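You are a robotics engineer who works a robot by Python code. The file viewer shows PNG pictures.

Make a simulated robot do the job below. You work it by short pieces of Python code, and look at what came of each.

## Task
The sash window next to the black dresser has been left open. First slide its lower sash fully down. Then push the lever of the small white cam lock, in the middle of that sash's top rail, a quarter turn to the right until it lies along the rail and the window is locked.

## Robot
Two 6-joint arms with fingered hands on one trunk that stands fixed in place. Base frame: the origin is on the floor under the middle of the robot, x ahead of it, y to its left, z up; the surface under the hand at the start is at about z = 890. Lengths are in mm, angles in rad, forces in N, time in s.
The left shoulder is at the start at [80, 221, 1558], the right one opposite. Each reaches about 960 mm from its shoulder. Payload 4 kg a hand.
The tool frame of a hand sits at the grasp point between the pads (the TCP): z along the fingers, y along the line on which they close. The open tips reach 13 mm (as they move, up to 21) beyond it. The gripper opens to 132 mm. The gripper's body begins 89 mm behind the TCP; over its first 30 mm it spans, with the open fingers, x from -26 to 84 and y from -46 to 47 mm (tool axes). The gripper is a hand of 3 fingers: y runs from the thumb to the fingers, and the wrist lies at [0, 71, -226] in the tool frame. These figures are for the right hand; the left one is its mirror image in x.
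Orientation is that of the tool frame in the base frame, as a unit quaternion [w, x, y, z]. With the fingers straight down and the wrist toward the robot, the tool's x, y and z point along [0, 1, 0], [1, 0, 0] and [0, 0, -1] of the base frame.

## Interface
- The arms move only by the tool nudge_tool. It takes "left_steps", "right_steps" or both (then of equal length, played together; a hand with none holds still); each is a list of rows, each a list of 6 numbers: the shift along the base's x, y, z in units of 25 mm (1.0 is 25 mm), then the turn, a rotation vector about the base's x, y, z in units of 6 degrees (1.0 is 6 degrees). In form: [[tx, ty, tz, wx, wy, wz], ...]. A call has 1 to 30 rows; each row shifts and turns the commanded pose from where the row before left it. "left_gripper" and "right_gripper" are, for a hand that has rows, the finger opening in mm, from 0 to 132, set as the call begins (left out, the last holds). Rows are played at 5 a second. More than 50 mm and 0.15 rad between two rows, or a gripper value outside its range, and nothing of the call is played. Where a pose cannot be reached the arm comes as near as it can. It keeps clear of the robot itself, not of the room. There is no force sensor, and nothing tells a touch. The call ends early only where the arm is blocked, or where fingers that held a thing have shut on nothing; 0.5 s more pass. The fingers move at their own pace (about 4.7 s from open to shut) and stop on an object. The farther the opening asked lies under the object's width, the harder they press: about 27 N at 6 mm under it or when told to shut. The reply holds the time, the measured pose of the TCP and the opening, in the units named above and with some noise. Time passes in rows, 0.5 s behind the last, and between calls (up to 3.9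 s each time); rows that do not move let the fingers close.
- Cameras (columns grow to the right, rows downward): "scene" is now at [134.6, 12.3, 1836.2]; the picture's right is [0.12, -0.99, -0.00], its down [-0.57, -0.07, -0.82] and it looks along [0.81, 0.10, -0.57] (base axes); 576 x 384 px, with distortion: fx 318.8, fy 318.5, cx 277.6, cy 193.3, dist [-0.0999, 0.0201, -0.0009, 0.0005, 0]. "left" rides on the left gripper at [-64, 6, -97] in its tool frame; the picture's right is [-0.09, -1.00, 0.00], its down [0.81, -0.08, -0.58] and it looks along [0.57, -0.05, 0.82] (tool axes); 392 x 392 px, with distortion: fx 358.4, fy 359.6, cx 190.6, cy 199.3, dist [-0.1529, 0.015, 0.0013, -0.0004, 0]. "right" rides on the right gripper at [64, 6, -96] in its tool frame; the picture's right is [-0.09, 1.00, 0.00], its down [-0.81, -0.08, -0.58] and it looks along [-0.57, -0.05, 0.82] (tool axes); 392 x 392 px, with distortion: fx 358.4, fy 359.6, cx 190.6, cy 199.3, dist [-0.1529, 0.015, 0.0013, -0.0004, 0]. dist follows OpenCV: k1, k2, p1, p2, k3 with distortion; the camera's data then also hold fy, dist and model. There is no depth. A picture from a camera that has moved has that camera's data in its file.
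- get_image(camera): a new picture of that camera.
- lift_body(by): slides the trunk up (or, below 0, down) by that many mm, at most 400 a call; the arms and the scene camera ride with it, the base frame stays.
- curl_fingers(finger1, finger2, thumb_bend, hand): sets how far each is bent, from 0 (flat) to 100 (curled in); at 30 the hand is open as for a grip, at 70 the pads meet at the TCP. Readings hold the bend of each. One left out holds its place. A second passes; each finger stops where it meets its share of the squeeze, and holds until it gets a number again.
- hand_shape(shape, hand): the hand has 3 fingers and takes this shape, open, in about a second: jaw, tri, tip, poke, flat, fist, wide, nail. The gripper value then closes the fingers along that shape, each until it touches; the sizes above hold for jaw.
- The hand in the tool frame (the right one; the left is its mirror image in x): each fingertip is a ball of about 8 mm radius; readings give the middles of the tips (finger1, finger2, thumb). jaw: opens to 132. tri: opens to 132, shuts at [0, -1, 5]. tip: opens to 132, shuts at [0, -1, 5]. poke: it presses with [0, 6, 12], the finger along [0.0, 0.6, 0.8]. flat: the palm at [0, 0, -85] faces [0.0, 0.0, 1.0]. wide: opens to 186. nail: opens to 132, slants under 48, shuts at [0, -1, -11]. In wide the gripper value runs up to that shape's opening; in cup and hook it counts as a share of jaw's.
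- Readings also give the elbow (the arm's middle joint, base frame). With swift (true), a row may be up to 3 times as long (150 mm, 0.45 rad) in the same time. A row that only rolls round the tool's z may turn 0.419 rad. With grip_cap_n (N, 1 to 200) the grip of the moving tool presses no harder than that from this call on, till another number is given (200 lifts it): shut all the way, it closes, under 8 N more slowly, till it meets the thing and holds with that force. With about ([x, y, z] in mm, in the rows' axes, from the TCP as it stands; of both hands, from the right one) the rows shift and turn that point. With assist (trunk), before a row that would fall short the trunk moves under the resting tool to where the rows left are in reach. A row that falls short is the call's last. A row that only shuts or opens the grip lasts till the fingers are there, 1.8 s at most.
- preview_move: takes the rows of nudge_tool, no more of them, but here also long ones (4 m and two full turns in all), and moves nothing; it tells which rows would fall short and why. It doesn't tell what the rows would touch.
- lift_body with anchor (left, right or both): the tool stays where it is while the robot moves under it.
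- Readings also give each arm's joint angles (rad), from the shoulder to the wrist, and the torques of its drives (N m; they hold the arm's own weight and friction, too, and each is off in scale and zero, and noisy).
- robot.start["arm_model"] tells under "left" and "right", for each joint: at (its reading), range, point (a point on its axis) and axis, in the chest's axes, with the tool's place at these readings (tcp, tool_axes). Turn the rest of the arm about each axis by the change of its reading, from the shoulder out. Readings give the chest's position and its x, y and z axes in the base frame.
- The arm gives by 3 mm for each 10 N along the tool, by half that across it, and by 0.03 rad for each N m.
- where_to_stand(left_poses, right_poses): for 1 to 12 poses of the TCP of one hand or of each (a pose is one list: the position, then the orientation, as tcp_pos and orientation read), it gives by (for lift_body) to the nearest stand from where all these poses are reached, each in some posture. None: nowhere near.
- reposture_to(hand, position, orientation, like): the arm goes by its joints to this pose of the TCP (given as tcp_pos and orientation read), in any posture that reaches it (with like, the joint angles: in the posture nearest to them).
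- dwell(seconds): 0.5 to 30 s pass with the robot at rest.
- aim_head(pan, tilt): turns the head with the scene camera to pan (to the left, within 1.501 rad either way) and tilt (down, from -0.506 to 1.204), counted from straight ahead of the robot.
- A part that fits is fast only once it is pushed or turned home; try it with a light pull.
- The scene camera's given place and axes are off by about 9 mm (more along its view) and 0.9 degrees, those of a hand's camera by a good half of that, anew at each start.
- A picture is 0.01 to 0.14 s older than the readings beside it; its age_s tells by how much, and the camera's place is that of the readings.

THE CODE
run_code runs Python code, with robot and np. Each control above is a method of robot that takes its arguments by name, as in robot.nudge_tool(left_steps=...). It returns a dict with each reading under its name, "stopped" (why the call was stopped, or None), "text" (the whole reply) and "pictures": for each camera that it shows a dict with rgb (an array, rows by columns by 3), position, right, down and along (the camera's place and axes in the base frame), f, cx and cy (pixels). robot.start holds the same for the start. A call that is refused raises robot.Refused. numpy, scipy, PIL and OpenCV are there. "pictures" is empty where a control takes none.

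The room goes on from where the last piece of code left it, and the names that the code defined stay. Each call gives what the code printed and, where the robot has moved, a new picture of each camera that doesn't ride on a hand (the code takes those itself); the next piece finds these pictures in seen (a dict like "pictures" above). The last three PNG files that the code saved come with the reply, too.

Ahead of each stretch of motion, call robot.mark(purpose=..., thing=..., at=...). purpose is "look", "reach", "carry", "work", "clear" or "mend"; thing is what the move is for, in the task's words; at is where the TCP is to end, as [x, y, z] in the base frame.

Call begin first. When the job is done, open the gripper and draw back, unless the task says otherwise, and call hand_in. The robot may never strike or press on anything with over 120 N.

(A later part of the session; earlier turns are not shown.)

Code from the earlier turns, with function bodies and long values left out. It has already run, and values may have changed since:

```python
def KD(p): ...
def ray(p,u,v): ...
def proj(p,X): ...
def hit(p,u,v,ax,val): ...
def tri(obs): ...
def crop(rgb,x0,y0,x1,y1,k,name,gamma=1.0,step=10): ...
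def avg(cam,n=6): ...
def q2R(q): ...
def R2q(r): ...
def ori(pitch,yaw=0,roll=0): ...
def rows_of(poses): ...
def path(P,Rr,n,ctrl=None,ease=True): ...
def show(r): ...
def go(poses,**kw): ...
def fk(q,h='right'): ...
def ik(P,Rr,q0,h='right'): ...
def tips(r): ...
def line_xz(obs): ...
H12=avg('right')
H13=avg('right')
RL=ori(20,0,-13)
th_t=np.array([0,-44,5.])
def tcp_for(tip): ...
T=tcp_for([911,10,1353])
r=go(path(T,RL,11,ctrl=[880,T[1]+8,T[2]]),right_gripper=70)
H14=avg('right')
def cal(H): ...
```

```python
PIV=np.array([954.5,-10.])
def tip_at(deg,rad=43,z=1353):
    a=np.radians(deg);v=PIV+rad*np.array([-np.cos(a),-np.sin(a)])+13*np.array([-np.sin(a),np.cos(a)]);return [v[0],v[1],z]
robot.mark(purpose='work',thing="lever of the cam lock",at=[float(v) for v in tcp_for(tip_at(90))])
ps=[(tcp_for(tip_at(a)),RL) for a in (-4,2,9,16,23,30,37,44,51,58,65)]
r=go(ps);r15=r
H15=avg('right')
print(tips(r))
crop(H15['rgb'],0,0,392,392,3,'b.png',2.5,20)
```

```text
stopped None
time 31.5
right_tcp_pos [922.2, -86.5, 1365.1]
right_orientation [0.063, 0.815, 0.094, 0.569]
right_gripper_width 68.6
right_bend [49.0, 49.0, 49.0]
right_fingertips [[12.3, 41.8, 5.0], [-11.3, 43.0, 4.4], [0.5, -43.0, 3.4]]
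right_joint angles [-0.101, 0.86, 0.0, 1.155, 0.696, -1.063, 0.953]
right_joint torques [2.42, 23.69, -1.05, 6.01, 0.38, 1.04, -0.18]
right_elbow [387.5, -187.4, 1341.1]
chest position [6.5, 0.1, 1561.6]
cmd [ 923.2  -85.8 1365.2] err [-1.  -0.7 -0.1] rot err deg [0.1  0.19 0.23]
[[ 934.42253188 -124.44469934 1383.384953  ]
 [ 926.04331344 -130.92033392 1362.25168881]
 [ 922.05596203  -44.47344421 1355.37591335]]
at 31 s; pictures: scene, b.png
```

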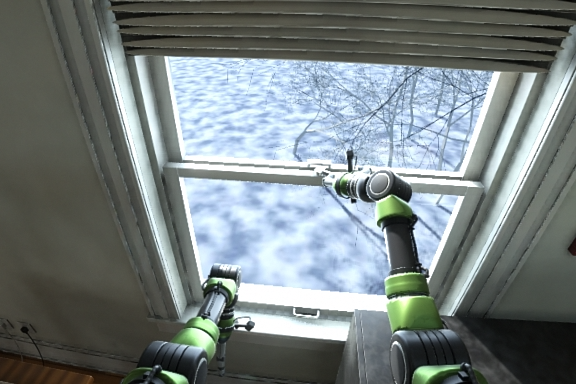

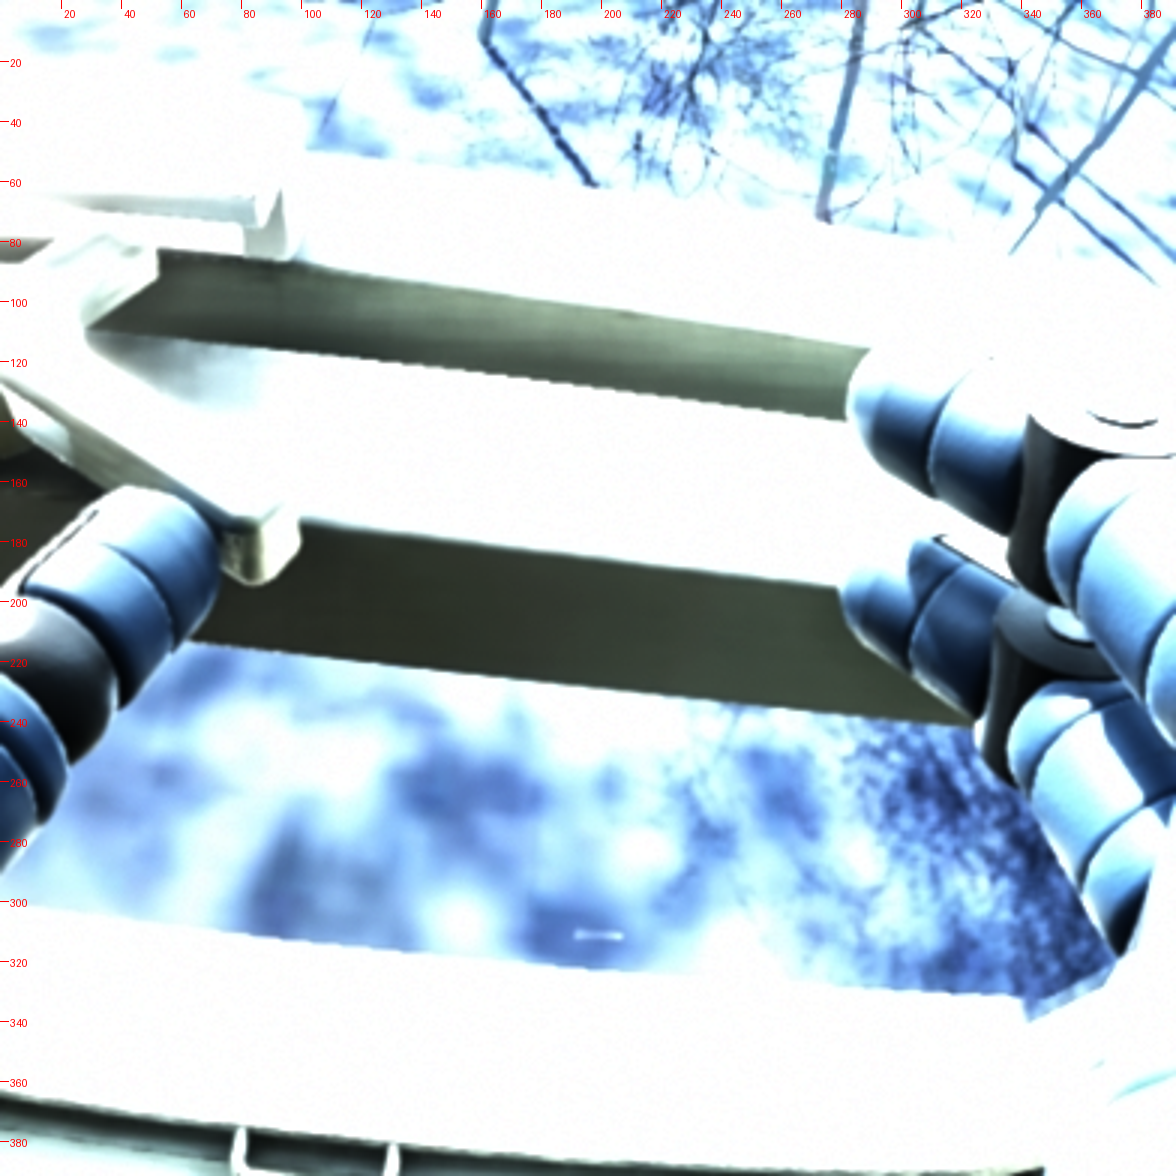

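```python
ps=[(tcp_for(tip_at(a,42,1351.5)),RL) for a in (71,77,83,88,92,95)]
r=go(ps);r16=r
H16=avg('right');S16=avg('scene')
print(tips(r))
crop(H16['rgb'],0,0,392,392,3,'b.png',3,20)
crop(S16['rgb'],290,145,370,200,12,'a.png',2.5,10)
```

```text
stopped None
time 33.3
right_tcp_pos [941.7, -94.4, 1362.5]
right_orientation [0.06, 0.814, 0.096, 0.569]
right_gripper_width 69.5
right_bend [49.0, 49.0, 48.0]
right_fingertips [[12.3, 41.8, 5.0], [-11.3, 43.0, 4.4], [-0.5, -44.2, 3.9]]
right_joint angles [-0.084, 0.923, 0.0, 1.026, 0.742, -1.026, 0.885]
right_joint torques [2.94, 24.46, -1.04, 5.53, 0.28, 1.27, -0.15]
right_elbow [399.5, -194.6, 1360.2]
chest position [4.8, 0.4, 1562.1]
cmd [ 943.9  -95.3 1363.7] err [-2.2  0.9 -1.2] rot err deg [0.24 0.17 0.62]
[[ 954.1769065  -132.30533511 1380.69456991]
 [ 945.84894928 -138.78568916 1359.54249815]
 [ 941.3007295   -51.40109651 1351.54395685]]
at 33 s; pictures: scene, b.png, a.png
```

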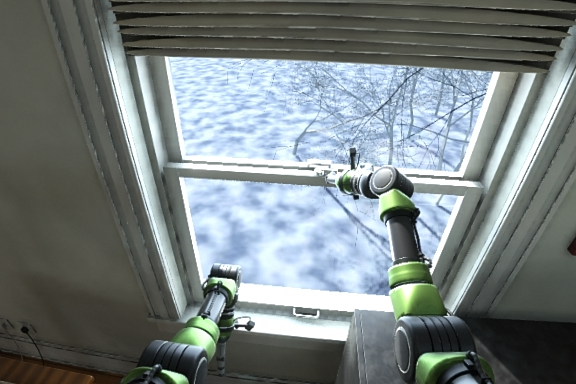

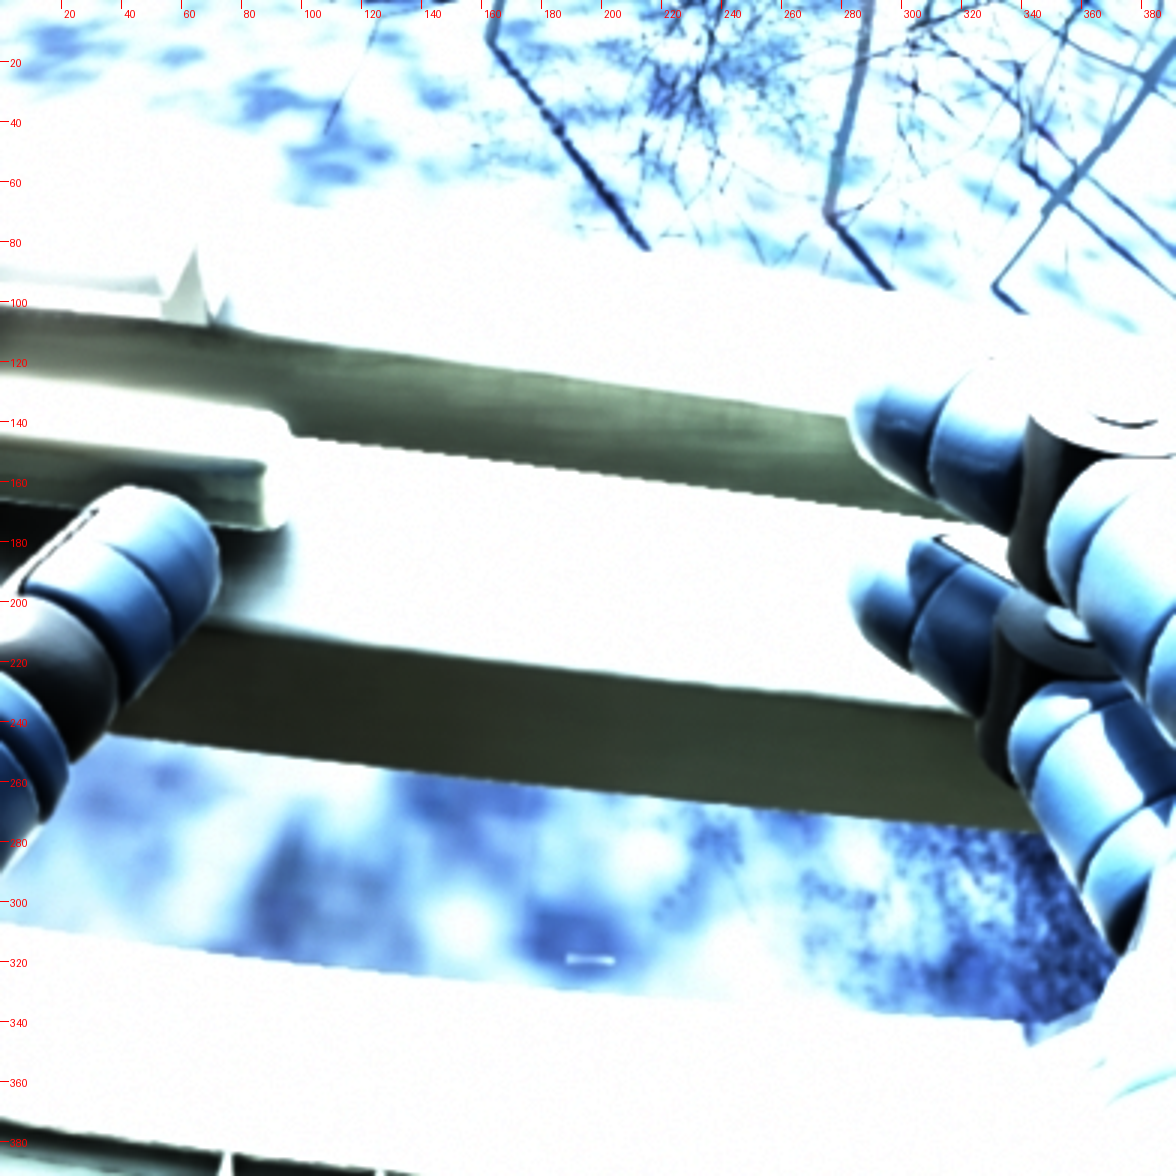

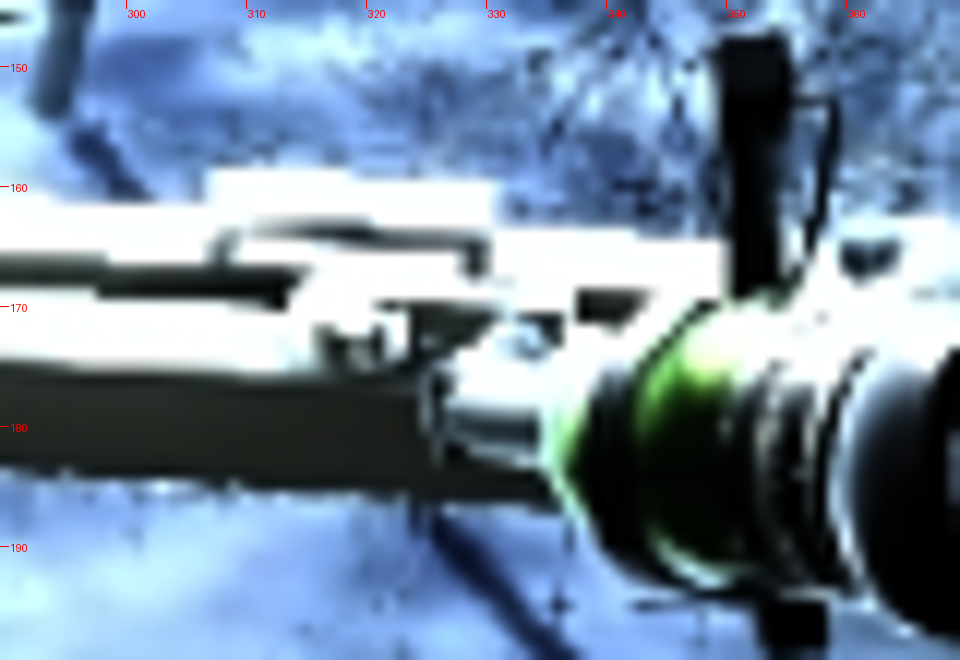

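```python
def edge(H,us,vf,w,sign):
    g=H['rgb'].astype(float).mean(2);out=[]
    for u in us:
        v0=int(vf(u));c=g[v0-w:v0+w+1,u-1:u+2].mean(1);d=np.clip(sign*np.diff(c),0,None);i=d.argmax();lo=max(i-1,0);hi=min(i+2,len(d))
        out.append((u,v0-w+.5+(d[lo:hi]*np.arange(lo,hi)).sum()/d[lo:hi].sum()))
    return out
def ang(H,pts,z):
    X=np.array([hit(cal(H),u,v,2,z) for u,v in pts]);k=np.polyfit(-X[:,1],X[:,0],1);return round(np.degrees(np.arctan(k[0])),2),X[:,0].mean().round(1)
print('lever front top',ang(H16,edge(H16,range(4,80,4),lambda u:144+u*.115,5,-1),1358))
print('lever back top',ang(H16,edge(H16,range(4,80,4),lambda u:125+u*.125,5,1),1358))
print('rail back',ang(H16,edge(H16,range(104,280,6),lambda u:145+(u-100)*.125,5,1),1340.5))
print('upper rail',ang(H16,edge(H16,range(100,270,6),lambda u:112+(u-100)*.145,5,-1),1341))
```

```text
lever front top (np.float64(0.54), np.float64(951.8))
lever back top (np.float64(-2.55), np.float64(961.4))
rail back (np.float64(-0.12), np.float64(972.2))
upper rail (np.float64(-0.73), np.float64(990.0))
at 33 s; pictures: none, as the robot has not moved
```

```python
robot.mark(purpose='clear',thing="lever of the cam lock",at=[825,-92,1385])
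r=go(path([825,-92,1385],RL,9),right_gripper=132)
H17=avg('right');S17=avg('scene')
crop(H17['rgb'],0,0,392,392,3,'b.png',2.5,20)
crop(S17['rgb'],280,140,370,200,11,'a.png',2,10)
crop(H17['rgb'],0,0,200,110,6,'c.png',3,10)
```

```text
stopped None
time 35.5
right_tcp_pos [824.0, -91.4, 1384.6]
right_orientation [0.063, 0.814, 0.094, 0.57]
right_gripper_width 131.8
right_bend [30.0, 30.0, 30.0]
right_fingertips [[12.0, 74.8, 4.2], [-11.7, 73.2, 5.0], [-0.1, -74.5, 4.3]]
right_joint angles [-0.108, 0.635, 0.0, 1.653, 0.618, -1.274, 1.14]
right_joint torques [1.76, 18.98, -1.35, 5.67, 0.3, 0.81, -0.11]
right_elbow [333.0, -193.5, 1280.6]
chest position [5.0, -0.4, 1561.6]
cmd [ 825.  -92. 1385.] err [-1.   0.6 -0.4] rot err deg [0.1  0.03 0.24]
at 35 s; pictures: scene, b.png, a.png, c.png
```

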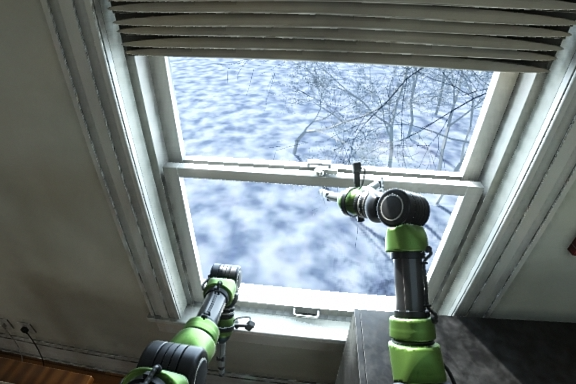

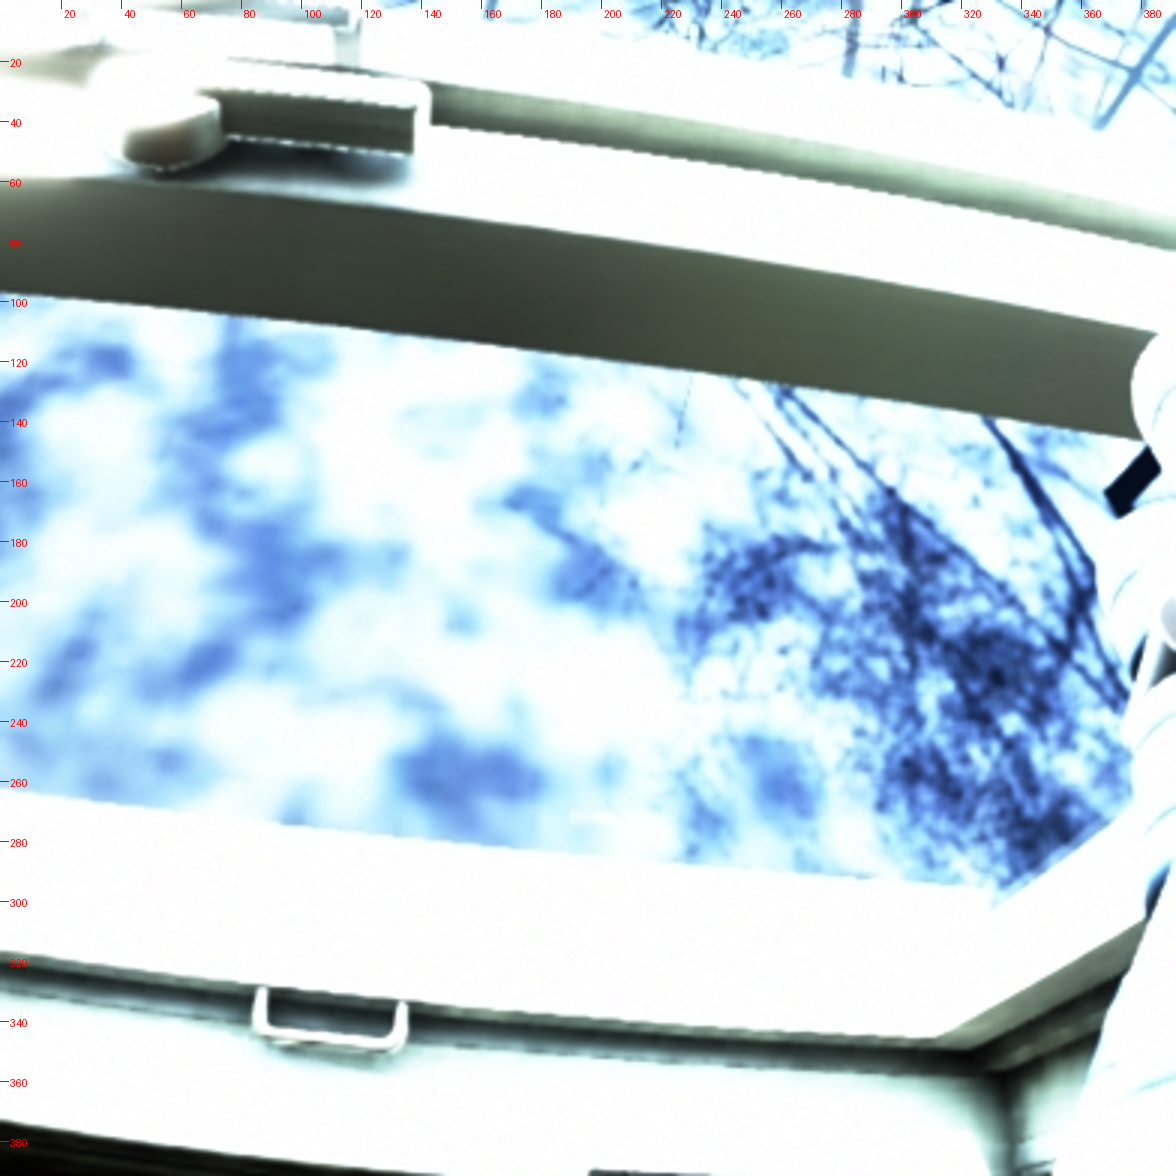

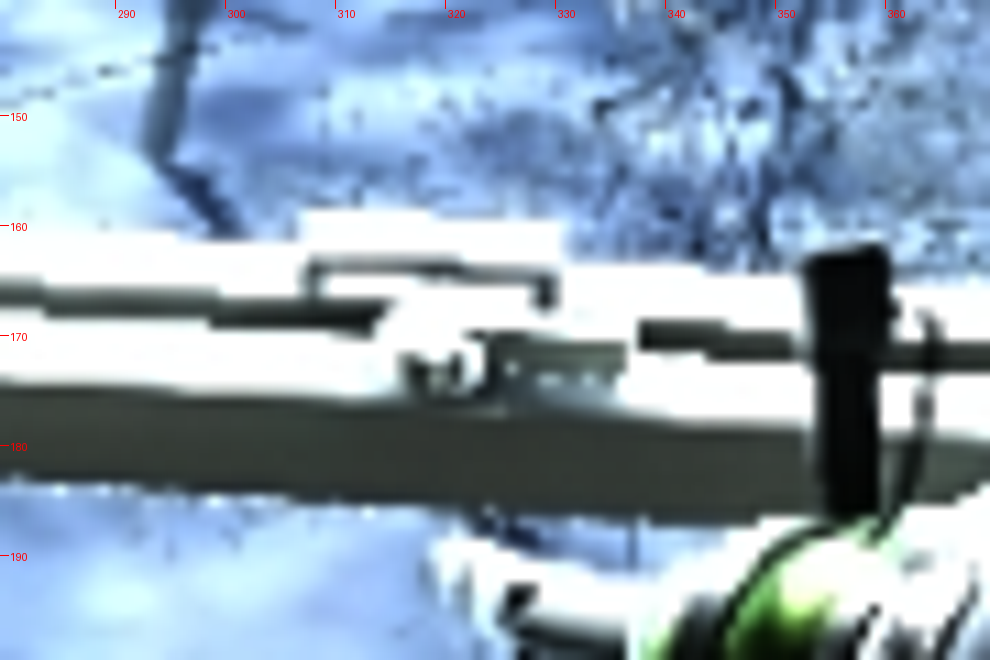

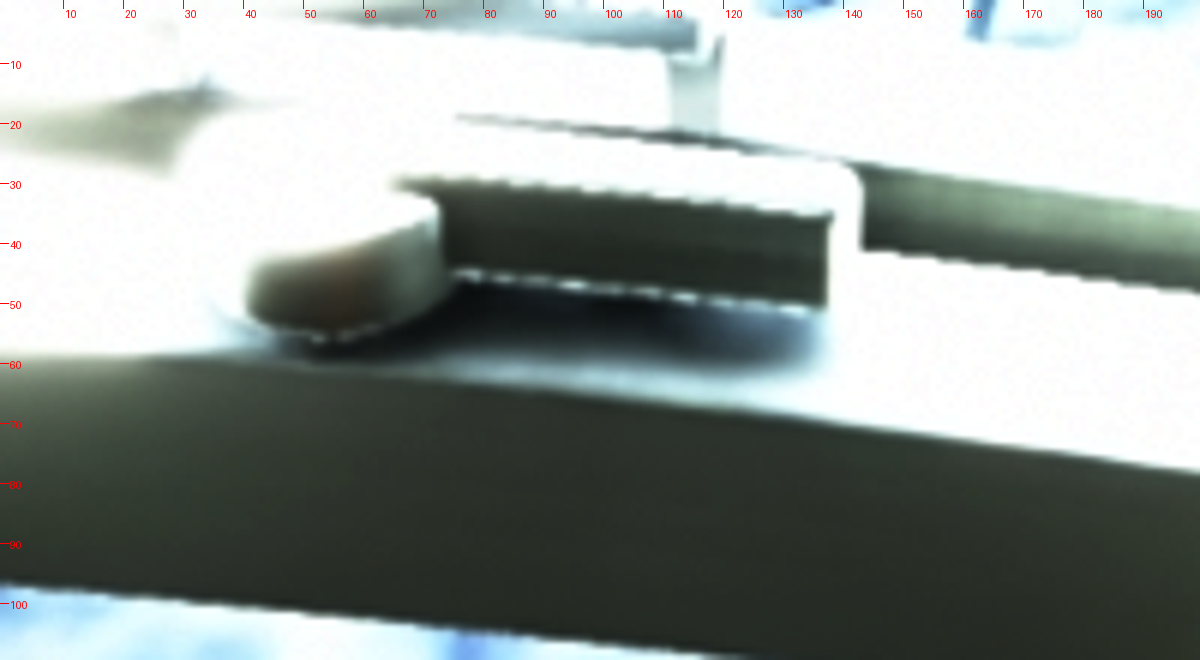

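Request:
hand_in()

```text
Handed in.
```

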